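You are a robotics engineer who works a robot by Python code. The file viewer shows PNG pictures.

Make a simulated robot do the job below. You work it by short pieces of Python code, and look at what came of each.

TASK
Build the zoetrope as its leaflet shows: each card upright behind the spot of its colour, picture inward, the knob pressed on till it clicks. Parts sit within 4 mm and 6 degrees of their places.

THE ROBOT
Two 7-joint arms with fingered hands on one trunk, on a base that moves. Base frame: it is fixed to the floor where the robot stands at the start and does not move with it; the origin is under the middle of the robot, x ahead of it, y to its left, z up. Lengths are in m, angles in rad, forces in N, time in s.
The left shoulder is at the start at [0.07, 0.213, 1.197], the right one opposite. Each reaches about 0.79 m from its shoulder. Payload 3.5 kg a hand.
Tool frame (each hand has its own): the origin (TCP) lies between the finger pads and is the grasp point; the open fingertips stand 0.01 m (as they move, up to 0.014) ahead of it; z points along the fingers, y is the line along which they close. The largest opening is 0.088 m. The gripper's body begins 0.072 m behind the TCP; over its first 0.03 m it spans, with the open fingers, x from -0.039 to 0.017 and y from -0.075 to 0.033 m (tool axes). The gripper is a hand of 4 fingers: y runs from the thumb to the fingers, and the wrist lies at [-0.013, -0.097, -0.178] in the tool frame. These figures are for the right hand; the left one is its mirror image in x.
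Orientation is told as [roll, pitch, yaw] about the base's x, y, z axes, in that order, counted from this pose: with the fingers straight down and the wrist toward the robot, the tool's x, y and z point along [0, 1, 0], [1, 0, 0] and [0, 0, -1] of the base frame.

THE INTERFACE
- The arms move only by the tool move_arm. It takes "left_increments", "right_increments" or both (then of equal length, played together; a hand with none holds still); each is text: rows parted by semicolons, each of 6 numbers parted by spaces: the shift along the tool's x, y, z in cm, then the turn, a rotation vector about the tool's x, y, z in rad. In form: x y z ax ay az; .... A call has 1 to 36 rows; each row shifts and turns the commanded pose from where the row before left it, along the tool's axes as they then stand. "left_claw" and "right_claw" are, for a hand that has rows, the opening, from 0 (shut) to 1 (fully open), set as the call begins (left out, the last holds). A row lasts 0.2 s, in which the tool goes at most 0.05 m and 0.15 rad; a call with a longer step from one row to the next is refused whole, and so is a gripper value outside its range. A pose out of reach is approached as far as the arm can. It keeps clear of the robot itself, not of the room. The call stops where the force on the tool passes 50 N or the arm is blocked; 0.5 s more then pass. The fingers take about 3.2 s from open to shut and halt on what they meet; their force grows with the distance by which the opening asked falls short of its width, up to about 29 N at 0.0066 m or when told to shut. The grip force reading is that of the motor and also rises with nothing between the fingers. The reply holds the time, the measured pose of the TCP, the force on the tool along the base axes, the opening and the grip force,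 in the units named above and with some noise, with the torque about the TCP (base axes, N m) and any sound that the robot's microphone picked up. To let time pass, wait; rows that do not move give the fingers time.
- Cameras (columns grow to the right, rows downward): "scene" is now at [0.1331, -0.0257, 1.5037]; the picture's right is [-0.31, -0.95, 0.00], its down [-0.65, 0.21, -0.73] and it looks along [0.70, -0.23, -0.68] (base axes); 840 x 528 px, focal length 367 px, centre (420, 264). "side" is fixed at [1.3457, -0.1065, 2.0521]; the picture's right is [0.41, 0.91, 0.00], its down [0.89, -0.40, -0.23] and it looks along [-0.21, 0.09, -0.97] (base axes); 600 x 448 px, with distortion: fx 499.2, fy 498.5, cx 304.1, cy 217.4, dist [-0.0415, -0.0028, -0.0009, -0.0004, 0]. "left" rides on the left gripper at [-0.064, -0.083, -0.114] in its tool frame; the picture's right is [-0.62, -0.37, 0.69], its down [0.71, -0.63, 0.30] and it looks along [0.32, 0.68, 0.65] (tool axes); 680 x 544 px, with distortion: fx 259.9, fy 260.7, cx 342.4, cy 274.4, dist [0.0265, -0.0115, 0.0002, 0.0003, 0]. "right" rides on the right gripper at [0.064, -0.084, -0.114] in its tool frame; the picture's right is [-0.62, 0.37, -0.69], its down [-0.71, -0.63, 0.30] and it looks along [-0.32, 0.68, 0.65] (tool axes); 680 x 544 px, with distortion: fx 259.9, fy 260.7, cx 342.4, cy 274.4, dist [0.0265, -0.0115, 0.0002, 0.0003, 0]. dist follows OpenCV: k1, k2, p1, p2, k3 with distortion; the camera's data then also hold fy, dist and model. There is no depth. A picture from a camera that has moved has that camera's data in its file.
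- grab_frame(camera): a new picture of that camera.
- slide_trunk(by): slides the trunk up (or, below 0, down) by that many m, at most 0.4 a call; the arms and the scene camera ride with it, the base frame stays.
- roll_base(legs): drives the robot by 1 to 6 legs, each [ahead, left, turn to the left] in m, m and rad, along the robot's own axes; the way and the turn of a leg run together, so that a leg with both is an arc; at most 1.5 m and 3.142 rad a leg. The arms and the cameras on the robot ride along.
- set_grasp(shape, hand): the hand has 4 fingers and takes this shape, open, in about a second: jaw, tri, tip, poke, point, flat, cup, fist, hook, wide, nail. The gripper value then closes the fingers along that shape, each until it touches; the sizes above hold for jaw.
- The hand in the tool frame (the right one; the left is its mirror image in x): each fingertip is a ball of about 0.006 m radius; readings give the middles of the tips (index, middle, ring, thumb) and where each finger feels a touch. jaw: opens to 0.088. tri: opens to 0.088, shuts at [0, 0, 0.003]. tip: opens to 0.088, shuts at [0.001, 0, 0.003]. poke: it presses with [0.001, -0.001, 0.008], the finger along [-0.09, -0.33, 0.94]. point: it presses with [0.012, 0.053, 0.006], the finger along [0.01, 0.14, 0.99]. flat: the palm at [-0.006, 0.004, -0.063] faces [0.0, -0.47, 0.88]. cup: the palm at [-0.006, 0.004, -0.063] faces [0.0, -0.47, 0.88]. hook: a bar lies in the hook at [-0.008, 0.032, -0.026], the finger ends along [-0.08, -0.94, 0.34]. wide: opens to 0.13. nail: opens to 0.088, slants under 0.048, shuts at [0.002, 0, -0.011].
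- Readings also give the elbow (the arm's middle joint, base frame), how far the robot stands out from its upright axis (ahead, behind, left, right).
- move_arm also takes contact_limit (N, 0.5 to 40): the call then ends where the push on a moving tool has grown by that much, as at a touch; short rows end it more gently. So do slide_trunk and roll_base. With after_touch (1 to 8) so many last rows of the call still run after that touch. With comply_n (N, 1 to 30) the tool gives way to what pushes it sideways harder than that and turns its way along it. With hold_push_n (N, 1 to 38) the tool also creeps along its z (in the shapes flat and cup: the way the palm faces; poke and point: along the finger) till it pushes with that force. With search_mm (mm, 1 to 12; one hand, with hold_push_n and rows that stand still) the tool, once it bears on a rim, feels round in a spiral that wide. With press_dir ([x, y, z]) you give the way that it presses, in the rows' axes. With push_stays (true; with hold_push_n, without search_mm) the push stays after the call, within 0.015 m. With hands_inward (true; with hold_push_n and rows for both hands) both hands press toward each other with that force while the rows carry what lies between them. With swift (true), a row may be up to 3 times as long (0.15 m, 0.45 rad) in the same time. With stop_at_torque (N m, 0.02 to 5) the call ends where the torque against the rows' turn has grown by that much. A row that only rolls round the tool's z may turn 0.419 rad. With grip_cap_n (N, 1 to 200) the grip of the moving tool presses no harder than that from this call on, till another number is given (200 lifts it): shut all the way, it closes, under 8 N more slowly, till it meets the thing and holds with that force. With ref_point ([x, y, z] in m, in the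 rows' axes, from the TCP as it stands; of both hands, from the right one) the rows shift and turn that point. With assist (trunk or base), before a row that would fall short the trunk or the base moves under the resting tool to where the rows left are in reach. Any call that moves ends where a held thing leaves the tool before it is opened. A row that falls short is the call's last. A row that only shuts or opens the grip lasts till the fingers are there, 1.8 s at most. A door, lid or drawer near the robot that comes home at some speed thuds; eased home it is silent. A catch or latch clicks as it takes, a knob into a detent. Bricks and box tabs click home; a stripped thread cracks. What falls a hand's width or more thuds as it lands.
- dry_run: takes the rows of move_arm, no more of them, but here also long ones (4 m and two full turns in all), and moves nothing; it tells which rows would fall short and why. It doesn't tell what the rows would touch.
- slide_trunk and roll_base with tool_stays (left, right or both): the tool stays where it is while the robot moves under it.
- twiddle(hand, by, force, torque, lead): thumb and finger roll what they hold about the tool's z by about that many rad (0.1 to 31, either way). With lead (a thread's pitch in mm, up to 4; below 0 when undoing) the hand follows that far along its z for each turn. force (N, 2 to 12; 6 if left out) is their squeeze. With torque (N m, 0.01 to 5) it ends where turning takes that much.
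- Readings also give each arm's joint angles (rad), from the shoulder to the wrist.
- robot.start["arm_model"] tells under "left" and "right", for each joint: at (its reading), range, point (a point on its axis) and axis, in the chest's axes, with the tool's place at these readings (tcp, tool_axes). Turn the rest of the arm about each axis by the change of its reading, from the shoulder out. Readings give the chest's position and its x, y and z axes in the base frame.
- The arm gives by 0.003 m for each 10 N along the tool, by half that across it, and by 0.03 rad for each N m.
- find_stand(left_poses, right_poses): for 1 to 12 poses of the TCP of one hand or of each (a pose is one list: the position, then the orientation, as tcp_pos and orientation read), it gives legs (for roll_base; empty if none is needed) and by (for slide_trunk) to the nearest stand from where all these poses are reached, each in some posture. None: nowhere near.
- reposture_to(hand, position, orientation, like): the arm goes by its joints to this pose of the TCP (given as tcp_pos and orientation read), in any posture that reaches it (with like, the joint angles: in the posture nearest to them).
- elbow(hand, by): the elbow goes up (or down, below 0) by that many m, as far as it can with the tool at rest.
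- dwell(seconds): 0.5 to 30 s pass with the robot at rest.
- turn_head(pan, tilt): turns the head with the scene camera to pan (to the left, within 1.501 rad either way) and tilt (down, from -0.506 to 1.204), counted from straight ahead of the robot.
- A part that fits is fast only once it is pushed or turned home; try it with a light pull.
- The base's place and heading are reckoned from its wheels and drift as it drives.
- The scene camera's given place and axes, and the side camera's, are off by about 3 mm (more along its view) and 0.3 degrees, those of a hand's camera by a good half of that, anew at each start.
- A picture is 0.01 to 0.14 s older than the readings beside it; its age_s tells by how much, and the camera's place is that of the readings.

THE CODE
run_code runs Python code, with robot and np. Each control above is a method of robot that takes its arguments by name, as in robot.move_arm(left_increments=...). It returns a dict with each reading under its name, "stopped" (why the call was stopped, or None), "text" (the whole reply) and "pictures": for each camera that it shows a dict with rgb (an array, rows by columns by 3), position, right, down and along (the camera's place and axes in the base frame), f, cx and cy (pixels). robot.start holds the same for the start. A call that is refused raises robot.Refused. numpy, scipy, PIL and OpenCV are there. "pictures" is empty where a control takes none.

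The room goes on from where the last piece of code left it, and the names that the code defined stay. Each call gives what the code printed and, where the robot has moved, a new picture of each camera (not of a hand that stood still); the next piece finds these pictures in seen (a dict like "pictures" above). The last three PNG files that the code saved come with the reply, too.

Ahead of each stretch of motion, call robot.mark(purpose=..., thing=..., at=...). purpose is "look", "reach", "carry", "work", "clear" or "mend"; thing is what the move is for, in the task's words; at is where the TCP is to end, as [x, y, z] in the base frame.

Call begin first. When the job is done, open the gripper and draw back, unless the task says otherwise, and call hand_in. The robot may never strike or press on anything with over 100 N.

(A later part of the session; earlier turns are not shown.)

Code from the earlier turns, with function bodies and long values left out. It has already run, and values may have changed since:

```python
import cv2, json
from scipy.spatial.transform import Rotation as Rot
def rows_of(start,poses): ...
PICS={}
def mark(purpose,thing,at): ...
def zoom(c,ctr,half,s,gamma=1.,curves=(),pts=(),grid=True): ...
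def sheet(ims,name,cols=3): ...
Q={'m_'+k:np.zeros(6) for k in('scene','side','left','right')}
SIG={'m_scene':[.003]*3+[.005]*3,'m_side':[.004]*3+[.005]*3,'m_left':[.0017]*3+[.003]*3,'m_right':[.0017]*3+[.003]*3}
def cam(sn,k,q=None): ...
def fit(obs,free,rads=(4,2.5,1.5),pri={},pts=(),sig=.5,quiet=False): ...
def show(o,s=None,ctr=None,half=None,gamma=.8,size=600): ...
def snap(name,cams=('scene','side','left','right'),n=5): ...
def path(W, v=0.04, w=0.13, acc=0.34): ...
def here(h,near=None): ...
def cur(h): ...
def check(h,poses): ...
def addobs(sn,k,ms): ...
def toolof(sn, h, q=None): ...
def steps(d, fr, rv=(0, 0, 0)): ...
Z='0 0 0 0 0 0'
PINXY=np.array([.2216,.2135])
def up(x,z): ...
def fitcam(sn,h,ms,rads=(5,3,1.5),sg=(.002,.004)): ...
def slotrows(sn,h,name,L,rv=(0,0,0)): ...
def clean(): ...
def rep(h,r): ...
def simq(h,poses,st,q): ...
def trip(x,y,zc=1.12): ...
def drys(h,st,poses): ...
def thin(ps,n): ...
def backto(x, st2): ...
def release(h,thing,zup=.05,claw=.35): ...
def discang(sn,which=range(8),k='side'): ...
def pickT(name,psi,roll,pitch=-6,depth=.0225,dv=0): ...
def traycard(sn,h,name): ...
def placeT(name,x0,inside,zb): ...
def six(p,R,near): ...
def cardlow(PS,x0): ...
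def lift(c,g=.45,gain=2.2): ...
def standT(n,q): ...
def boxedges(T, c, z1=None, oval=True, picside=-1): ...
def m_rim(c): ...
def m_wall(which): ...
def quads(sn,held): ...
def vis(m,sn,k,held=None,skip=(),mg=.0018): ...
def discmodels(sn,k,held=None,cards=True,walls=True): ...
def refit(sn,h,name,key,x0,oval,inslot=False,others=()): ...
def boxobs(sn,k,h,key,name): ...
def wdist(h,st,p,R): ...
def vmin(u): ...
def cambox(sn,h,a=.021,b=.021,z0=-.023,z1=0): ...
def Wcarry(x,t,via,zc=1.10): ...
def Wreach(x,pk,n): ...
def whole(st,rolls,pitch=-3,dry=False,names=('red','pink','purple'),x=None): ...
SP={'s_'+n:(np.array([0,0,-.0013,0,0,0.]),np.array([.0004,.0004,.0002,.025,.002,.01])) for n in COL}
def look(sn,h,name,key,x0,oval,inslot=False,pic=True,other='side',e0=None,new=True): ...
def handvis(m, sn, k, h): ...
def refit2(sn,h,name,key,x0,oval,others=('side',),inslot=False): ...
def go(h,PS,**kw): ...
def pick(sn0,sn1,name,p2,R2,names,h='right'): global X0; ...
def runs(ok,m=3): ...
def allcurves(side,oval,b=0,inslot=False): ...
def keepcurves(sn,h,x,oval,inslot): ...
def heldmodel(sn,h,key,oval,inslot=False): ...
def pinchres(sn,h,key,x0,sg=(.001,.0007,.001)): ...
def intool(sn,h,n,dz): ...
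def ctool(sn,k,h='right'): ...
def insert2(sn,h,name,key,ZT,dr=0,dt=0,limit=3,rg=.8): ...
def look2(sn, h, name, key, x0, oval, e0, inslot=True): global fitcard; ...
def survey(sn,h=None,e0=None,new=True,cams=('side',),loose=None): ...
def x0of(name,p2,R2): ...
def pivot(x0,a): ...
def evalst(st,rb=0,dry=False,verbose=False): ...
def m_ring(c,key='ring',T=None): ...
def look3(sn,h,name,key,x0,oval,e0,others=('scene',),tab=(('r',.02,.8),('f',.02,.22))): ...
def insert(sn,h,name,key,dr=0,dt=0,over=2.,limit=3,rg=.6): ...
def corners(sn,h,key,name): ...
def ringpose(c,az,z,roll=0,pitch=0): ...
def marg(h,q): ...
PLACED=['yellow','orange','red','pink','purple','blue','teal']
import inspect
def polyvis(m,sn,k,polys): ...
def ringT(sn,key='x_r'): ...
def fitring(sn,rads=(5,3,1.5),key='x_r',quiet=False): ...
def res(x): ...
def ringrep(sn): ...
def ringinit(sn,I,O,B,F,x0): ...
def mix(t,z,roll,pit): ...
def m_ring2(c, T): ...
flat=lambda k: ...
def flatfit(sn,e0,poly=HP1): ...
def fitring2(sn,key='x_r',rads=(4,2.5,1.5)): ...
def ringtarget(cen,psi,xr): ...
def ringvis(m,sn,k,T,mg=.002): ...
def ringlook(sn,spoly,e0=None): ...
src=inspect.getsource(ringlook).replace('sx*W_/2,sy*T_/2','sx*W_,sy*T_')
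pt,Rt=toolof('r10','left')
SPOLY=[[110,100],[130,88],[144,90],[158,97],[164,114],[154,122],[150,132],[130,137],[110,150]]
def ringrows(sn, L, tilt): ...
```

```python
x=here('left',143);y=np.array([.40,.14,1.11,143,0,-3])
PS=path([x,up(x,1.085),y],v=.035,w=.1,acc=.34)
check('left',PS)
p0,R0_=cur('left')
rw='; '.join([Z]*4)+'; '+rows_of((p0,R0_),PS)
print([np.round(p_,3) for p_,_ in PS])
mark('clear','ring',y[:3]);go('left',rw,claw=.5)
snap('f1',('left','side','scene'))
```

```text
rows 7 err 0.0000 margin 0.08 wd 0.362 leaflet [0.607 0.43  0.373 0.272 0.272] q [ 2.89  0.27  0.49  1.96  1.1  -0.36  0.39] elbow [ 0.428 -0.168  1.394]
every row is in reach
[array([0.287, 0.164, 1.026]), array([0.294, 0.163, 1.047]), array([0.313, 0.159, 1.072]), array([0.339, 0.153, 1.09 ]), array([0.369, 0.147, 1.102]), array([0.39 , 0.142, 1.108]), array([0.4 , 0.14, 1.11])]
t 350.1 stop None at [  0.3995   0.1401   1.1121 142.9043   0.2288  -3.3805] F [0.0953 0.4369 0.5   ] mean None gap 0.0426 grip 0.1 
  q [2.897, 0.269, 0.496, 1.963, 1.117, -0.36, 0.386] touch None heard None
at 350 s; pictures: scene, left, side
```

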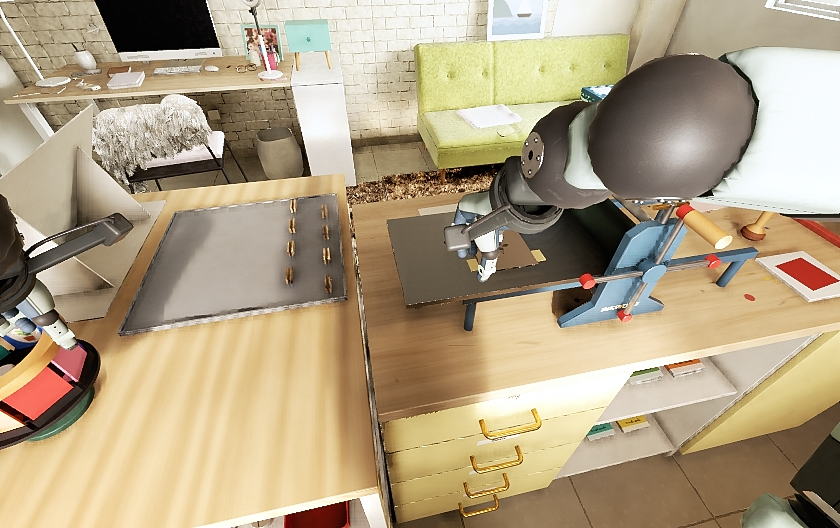

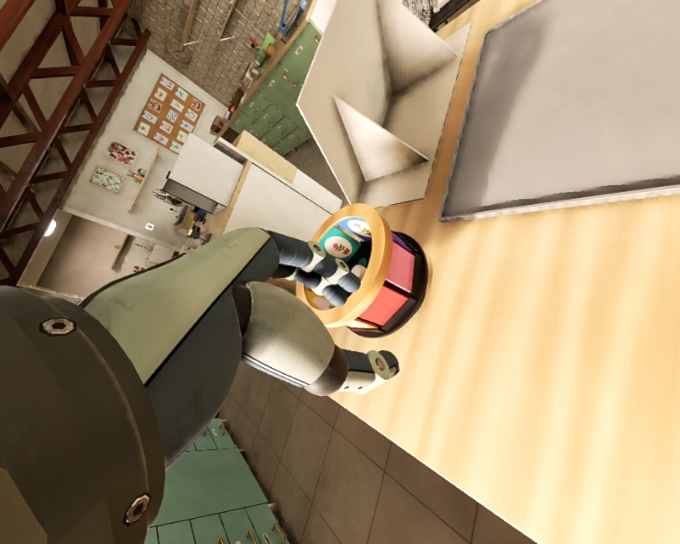

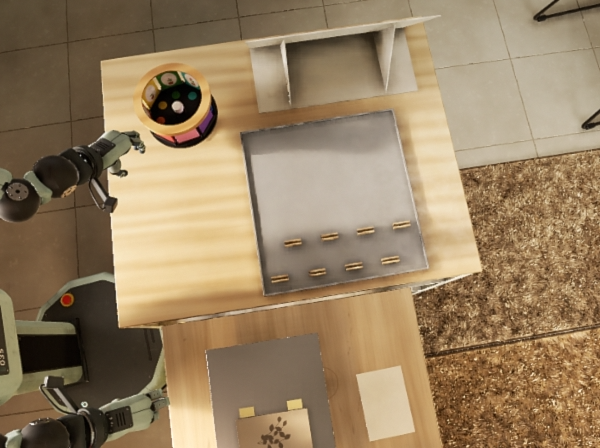

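```python
sn='f1';Q['rf']=np.array([*PINXY,1.0135,0,0.])
T=lambda q:(q['rf'][:3],cv2.Rodrigues(np.r_[q['rf'][3:],0])[0])
HPF=[[0,280],[230,224],[312,236],[364,278],[362,296],[344,311],[318,300],[305,298],[335,335],[395,345],[402,375],[330,400],[150,544],[0,544]]
for n in PLACED: Q['s_'+n]=SP['s_'+n][0].copy()
Q['e_f1left']=np.zeros(6);c=cam(sn,'left');cs=cam(sn,'side')
ms=[polyvis(ringvis(m,sn,'left',T),sn,'left',[HPF]) for m in discmodels(sn,'left')];ms=[m for m in ms if len(m(Q,c))]
oc=fitcam(sn,'left',ms,rads=(2,1.5),sg=(.002,.003));c=cam(sn,'left')
oc=addobs(sn,'left',ms+[polyvis(m_ring(c,T=T),sn,'left',[HPF])]);SIG['e_f1left']=[.002]*3+[.003]*3
md=[ringvis(m,sn,'side',T) for m in discmodels(sn,'side')];md=[m for m in md if len(m(Q,cs))];os_=(sn,'side',[m_ring(cs,T=T)]+md)
ks=['s_'+n for n in PLACED]
fit([oc,os_],['e_f1left','rf']+ks,rads=(2,1.5,1.2),pri={k:SP[k] for k in ks},quiet=True)
print('ring off (mm)',(Q['rf'][:3]-[*PINXY,1.0135])*1e3,'tilt deg',np.degrees(Q['rf'][3:]));print({n:round(float(np.degrees(Q['s_'+n][3])),1) for n in PLACED})
sheet([show(oc,gamma=.8,size=800),show(os_,gamma=.8,size=800),zoom(c,(365,270),80,5,.8),zoom(cs,(176,105),55,800/110,.7)],'a.png',2)
c0=PICS['s0']['scene'];print(c0['rgb'].shape)
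from PIL import Image
Image.fromarray(np.clip(c0['rgb'],0,255).astype(np.uint8)).resize((1680,1056),Image.LANCZOS).save('b.png')
Image.fromarray(np.hstack([np.clip(PICS[s]['side']['rgb'],0,255).astype(np.uint8) for s in('s0','f1')])).resize((1800,672),Image.LANCZOS).save('c.png')
```

```text
f1/left:214,0.17
e_f1left [ 0.0001  0.0012 -0.0005 -0.004  -0.0015 -0.0016] +- [0.0006 0.0007 0.0009 0.0021 0.0022 0.0013]
ring off (mm) [ 0.8374 -1.2942  0.2046] tilt deg [-0.019  -0.5021]
{'yellow': -0.6, 'orange': -1.0, 'red': 0.5, 'pink': -0.9, 'purple': -0.5, 'blue': -0.7, 'teal': -0.3, 'green': -0.4}
(528, 840, 3)
at 350 s; pictures: a.png, b.png, c.png
```

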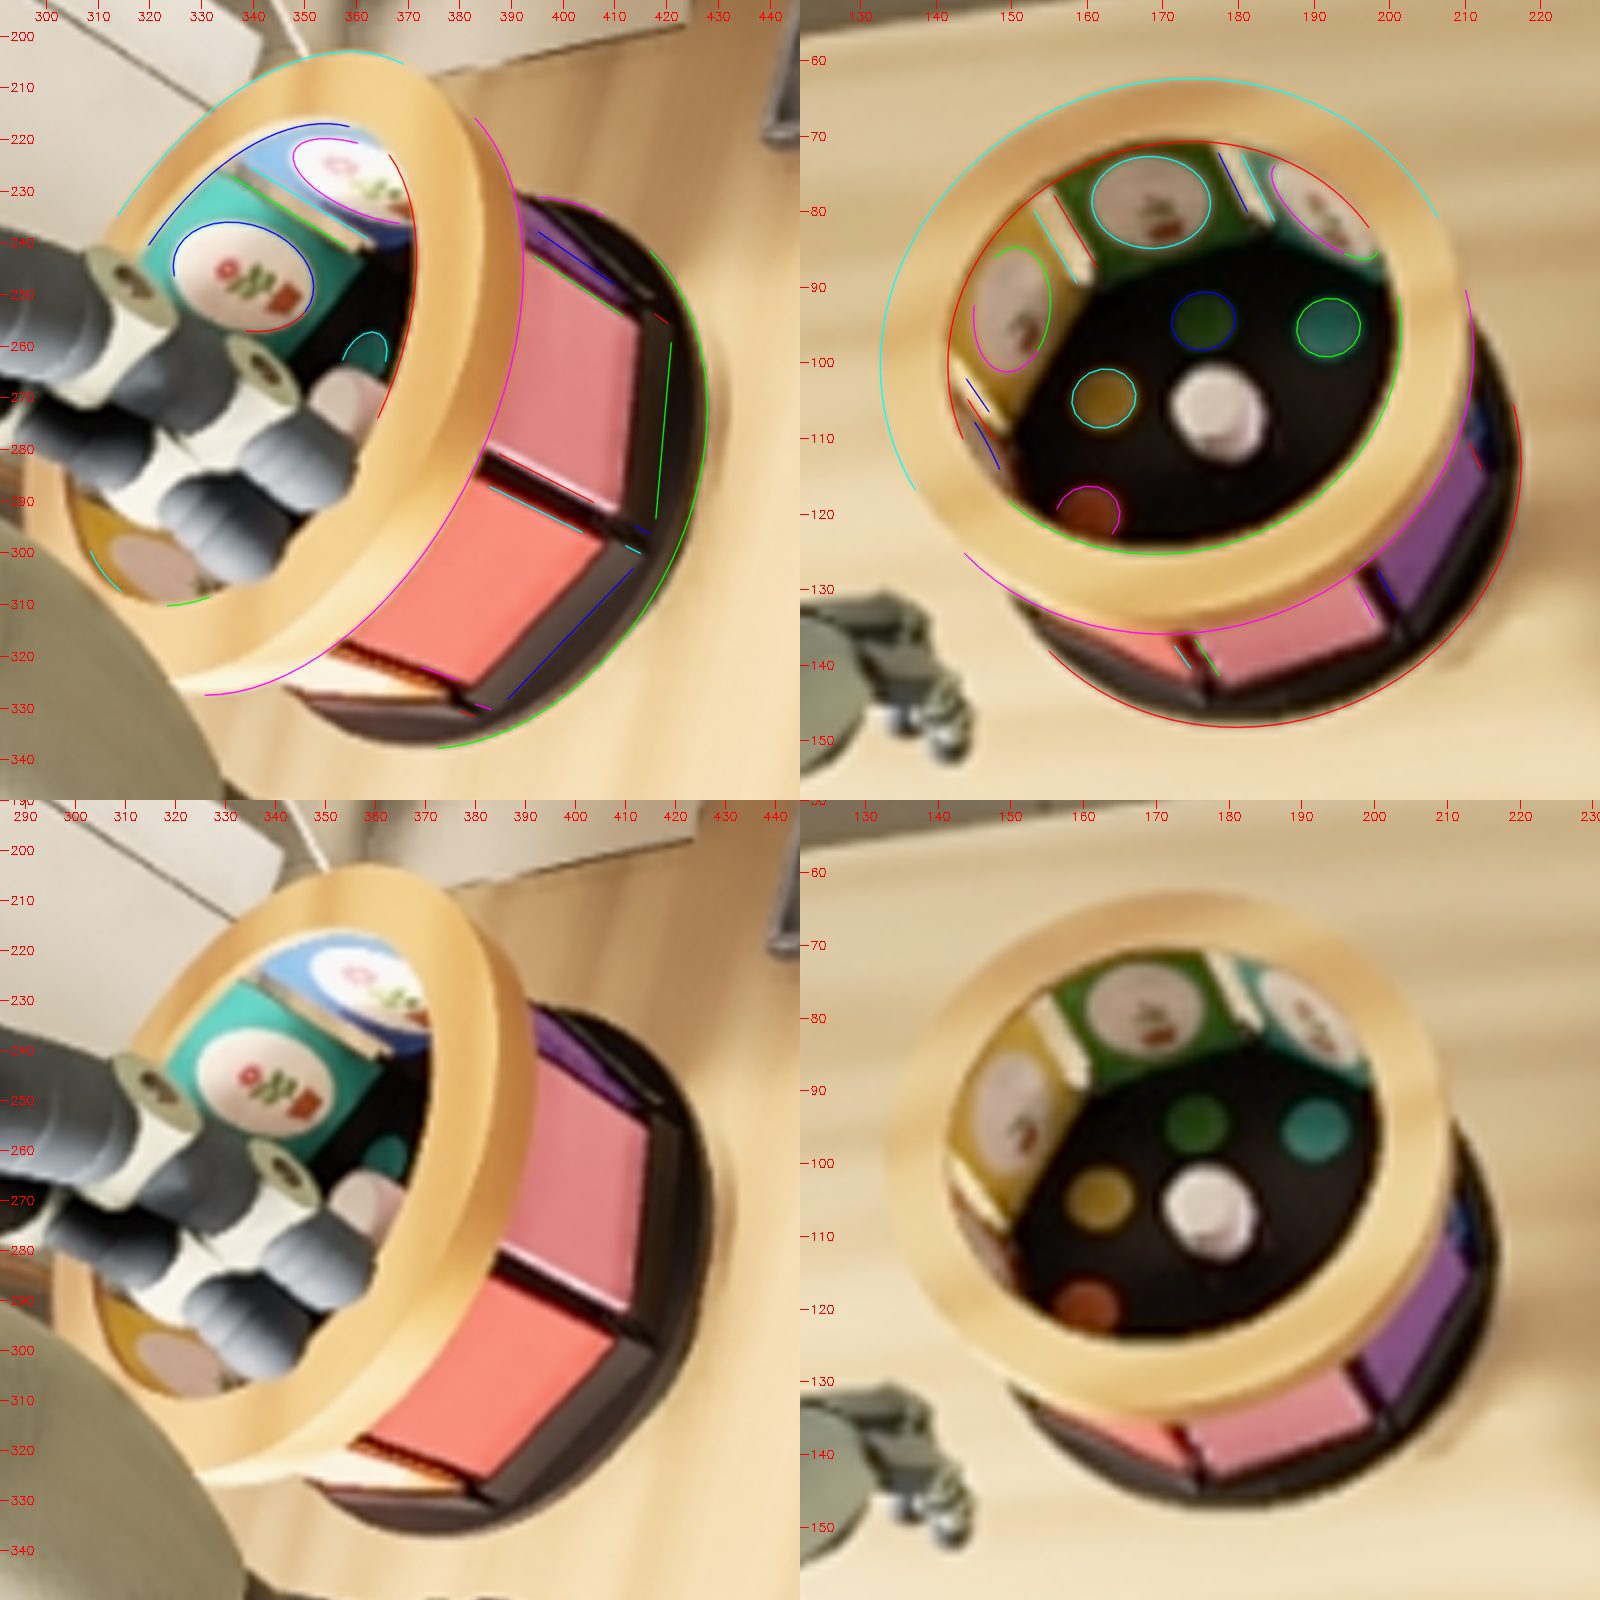

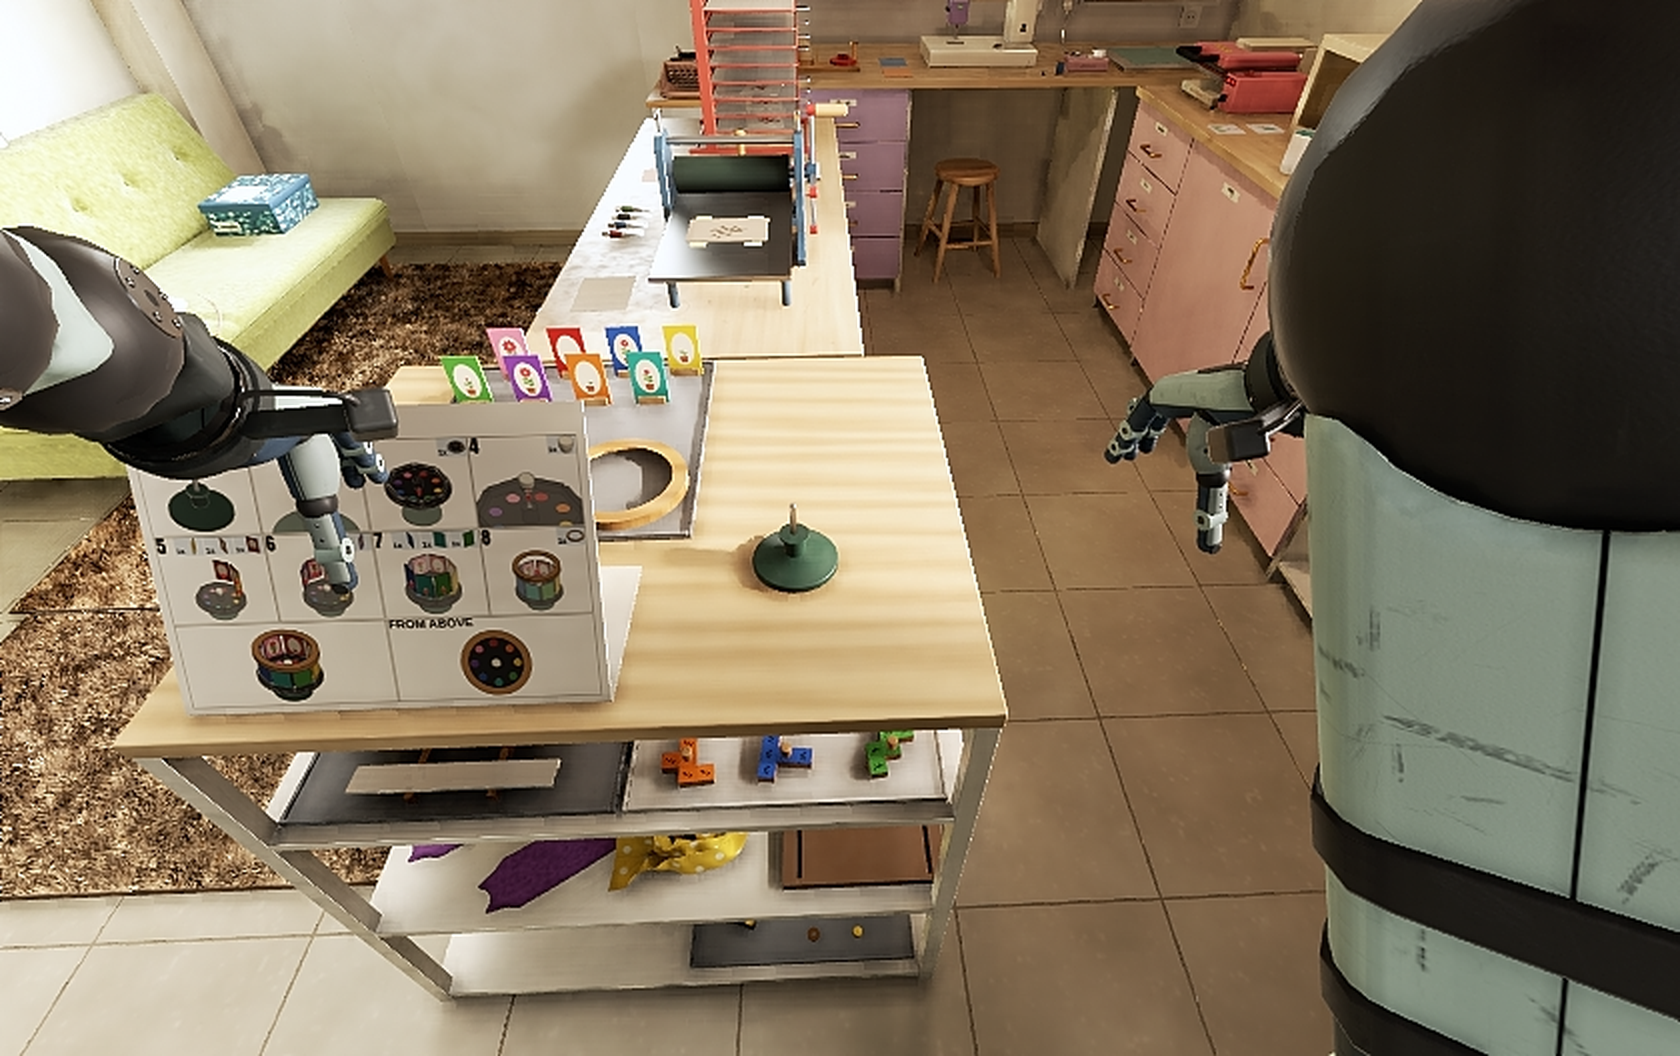

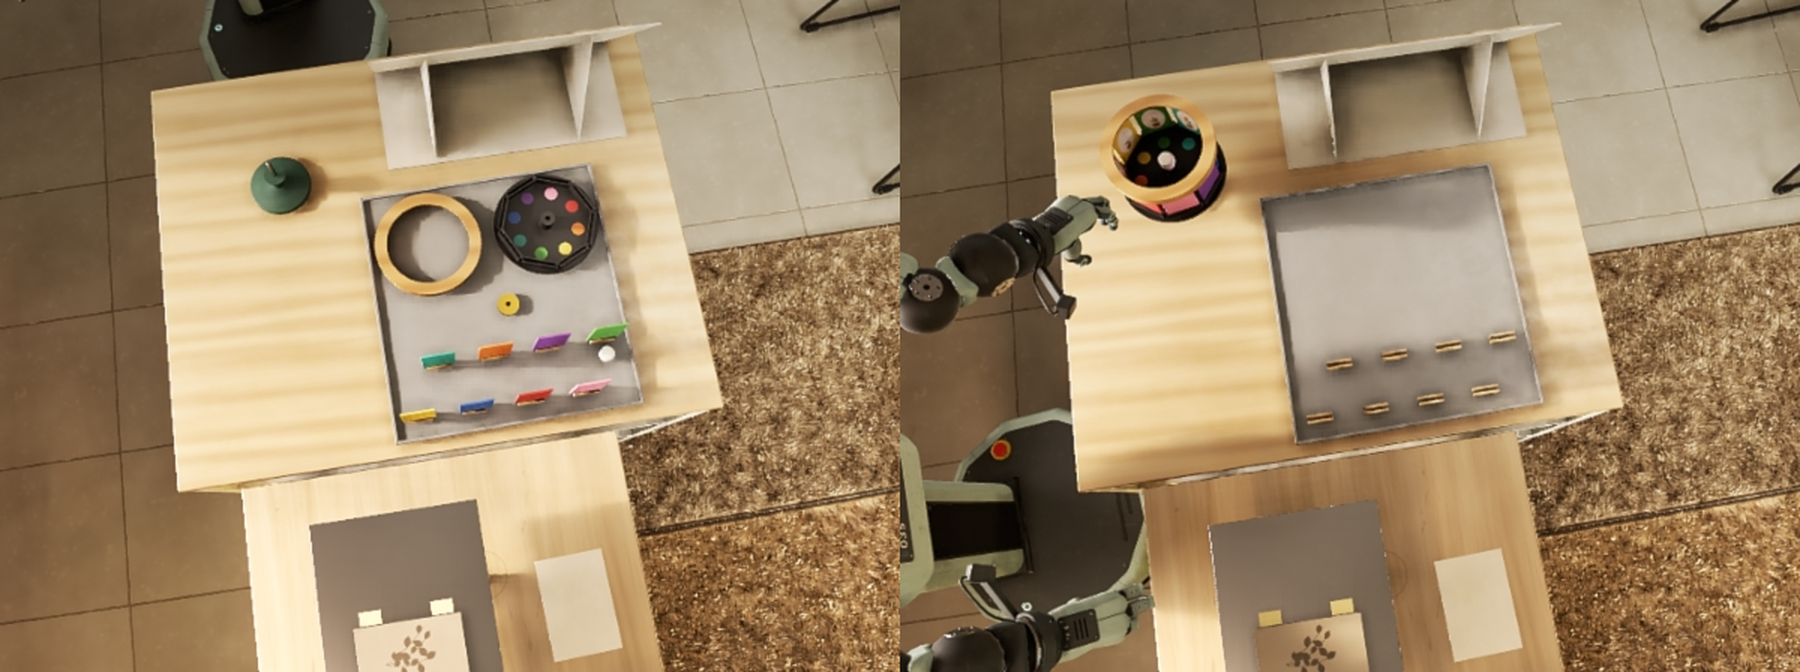

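Request:
hand_in()

```text
Handed in.
```

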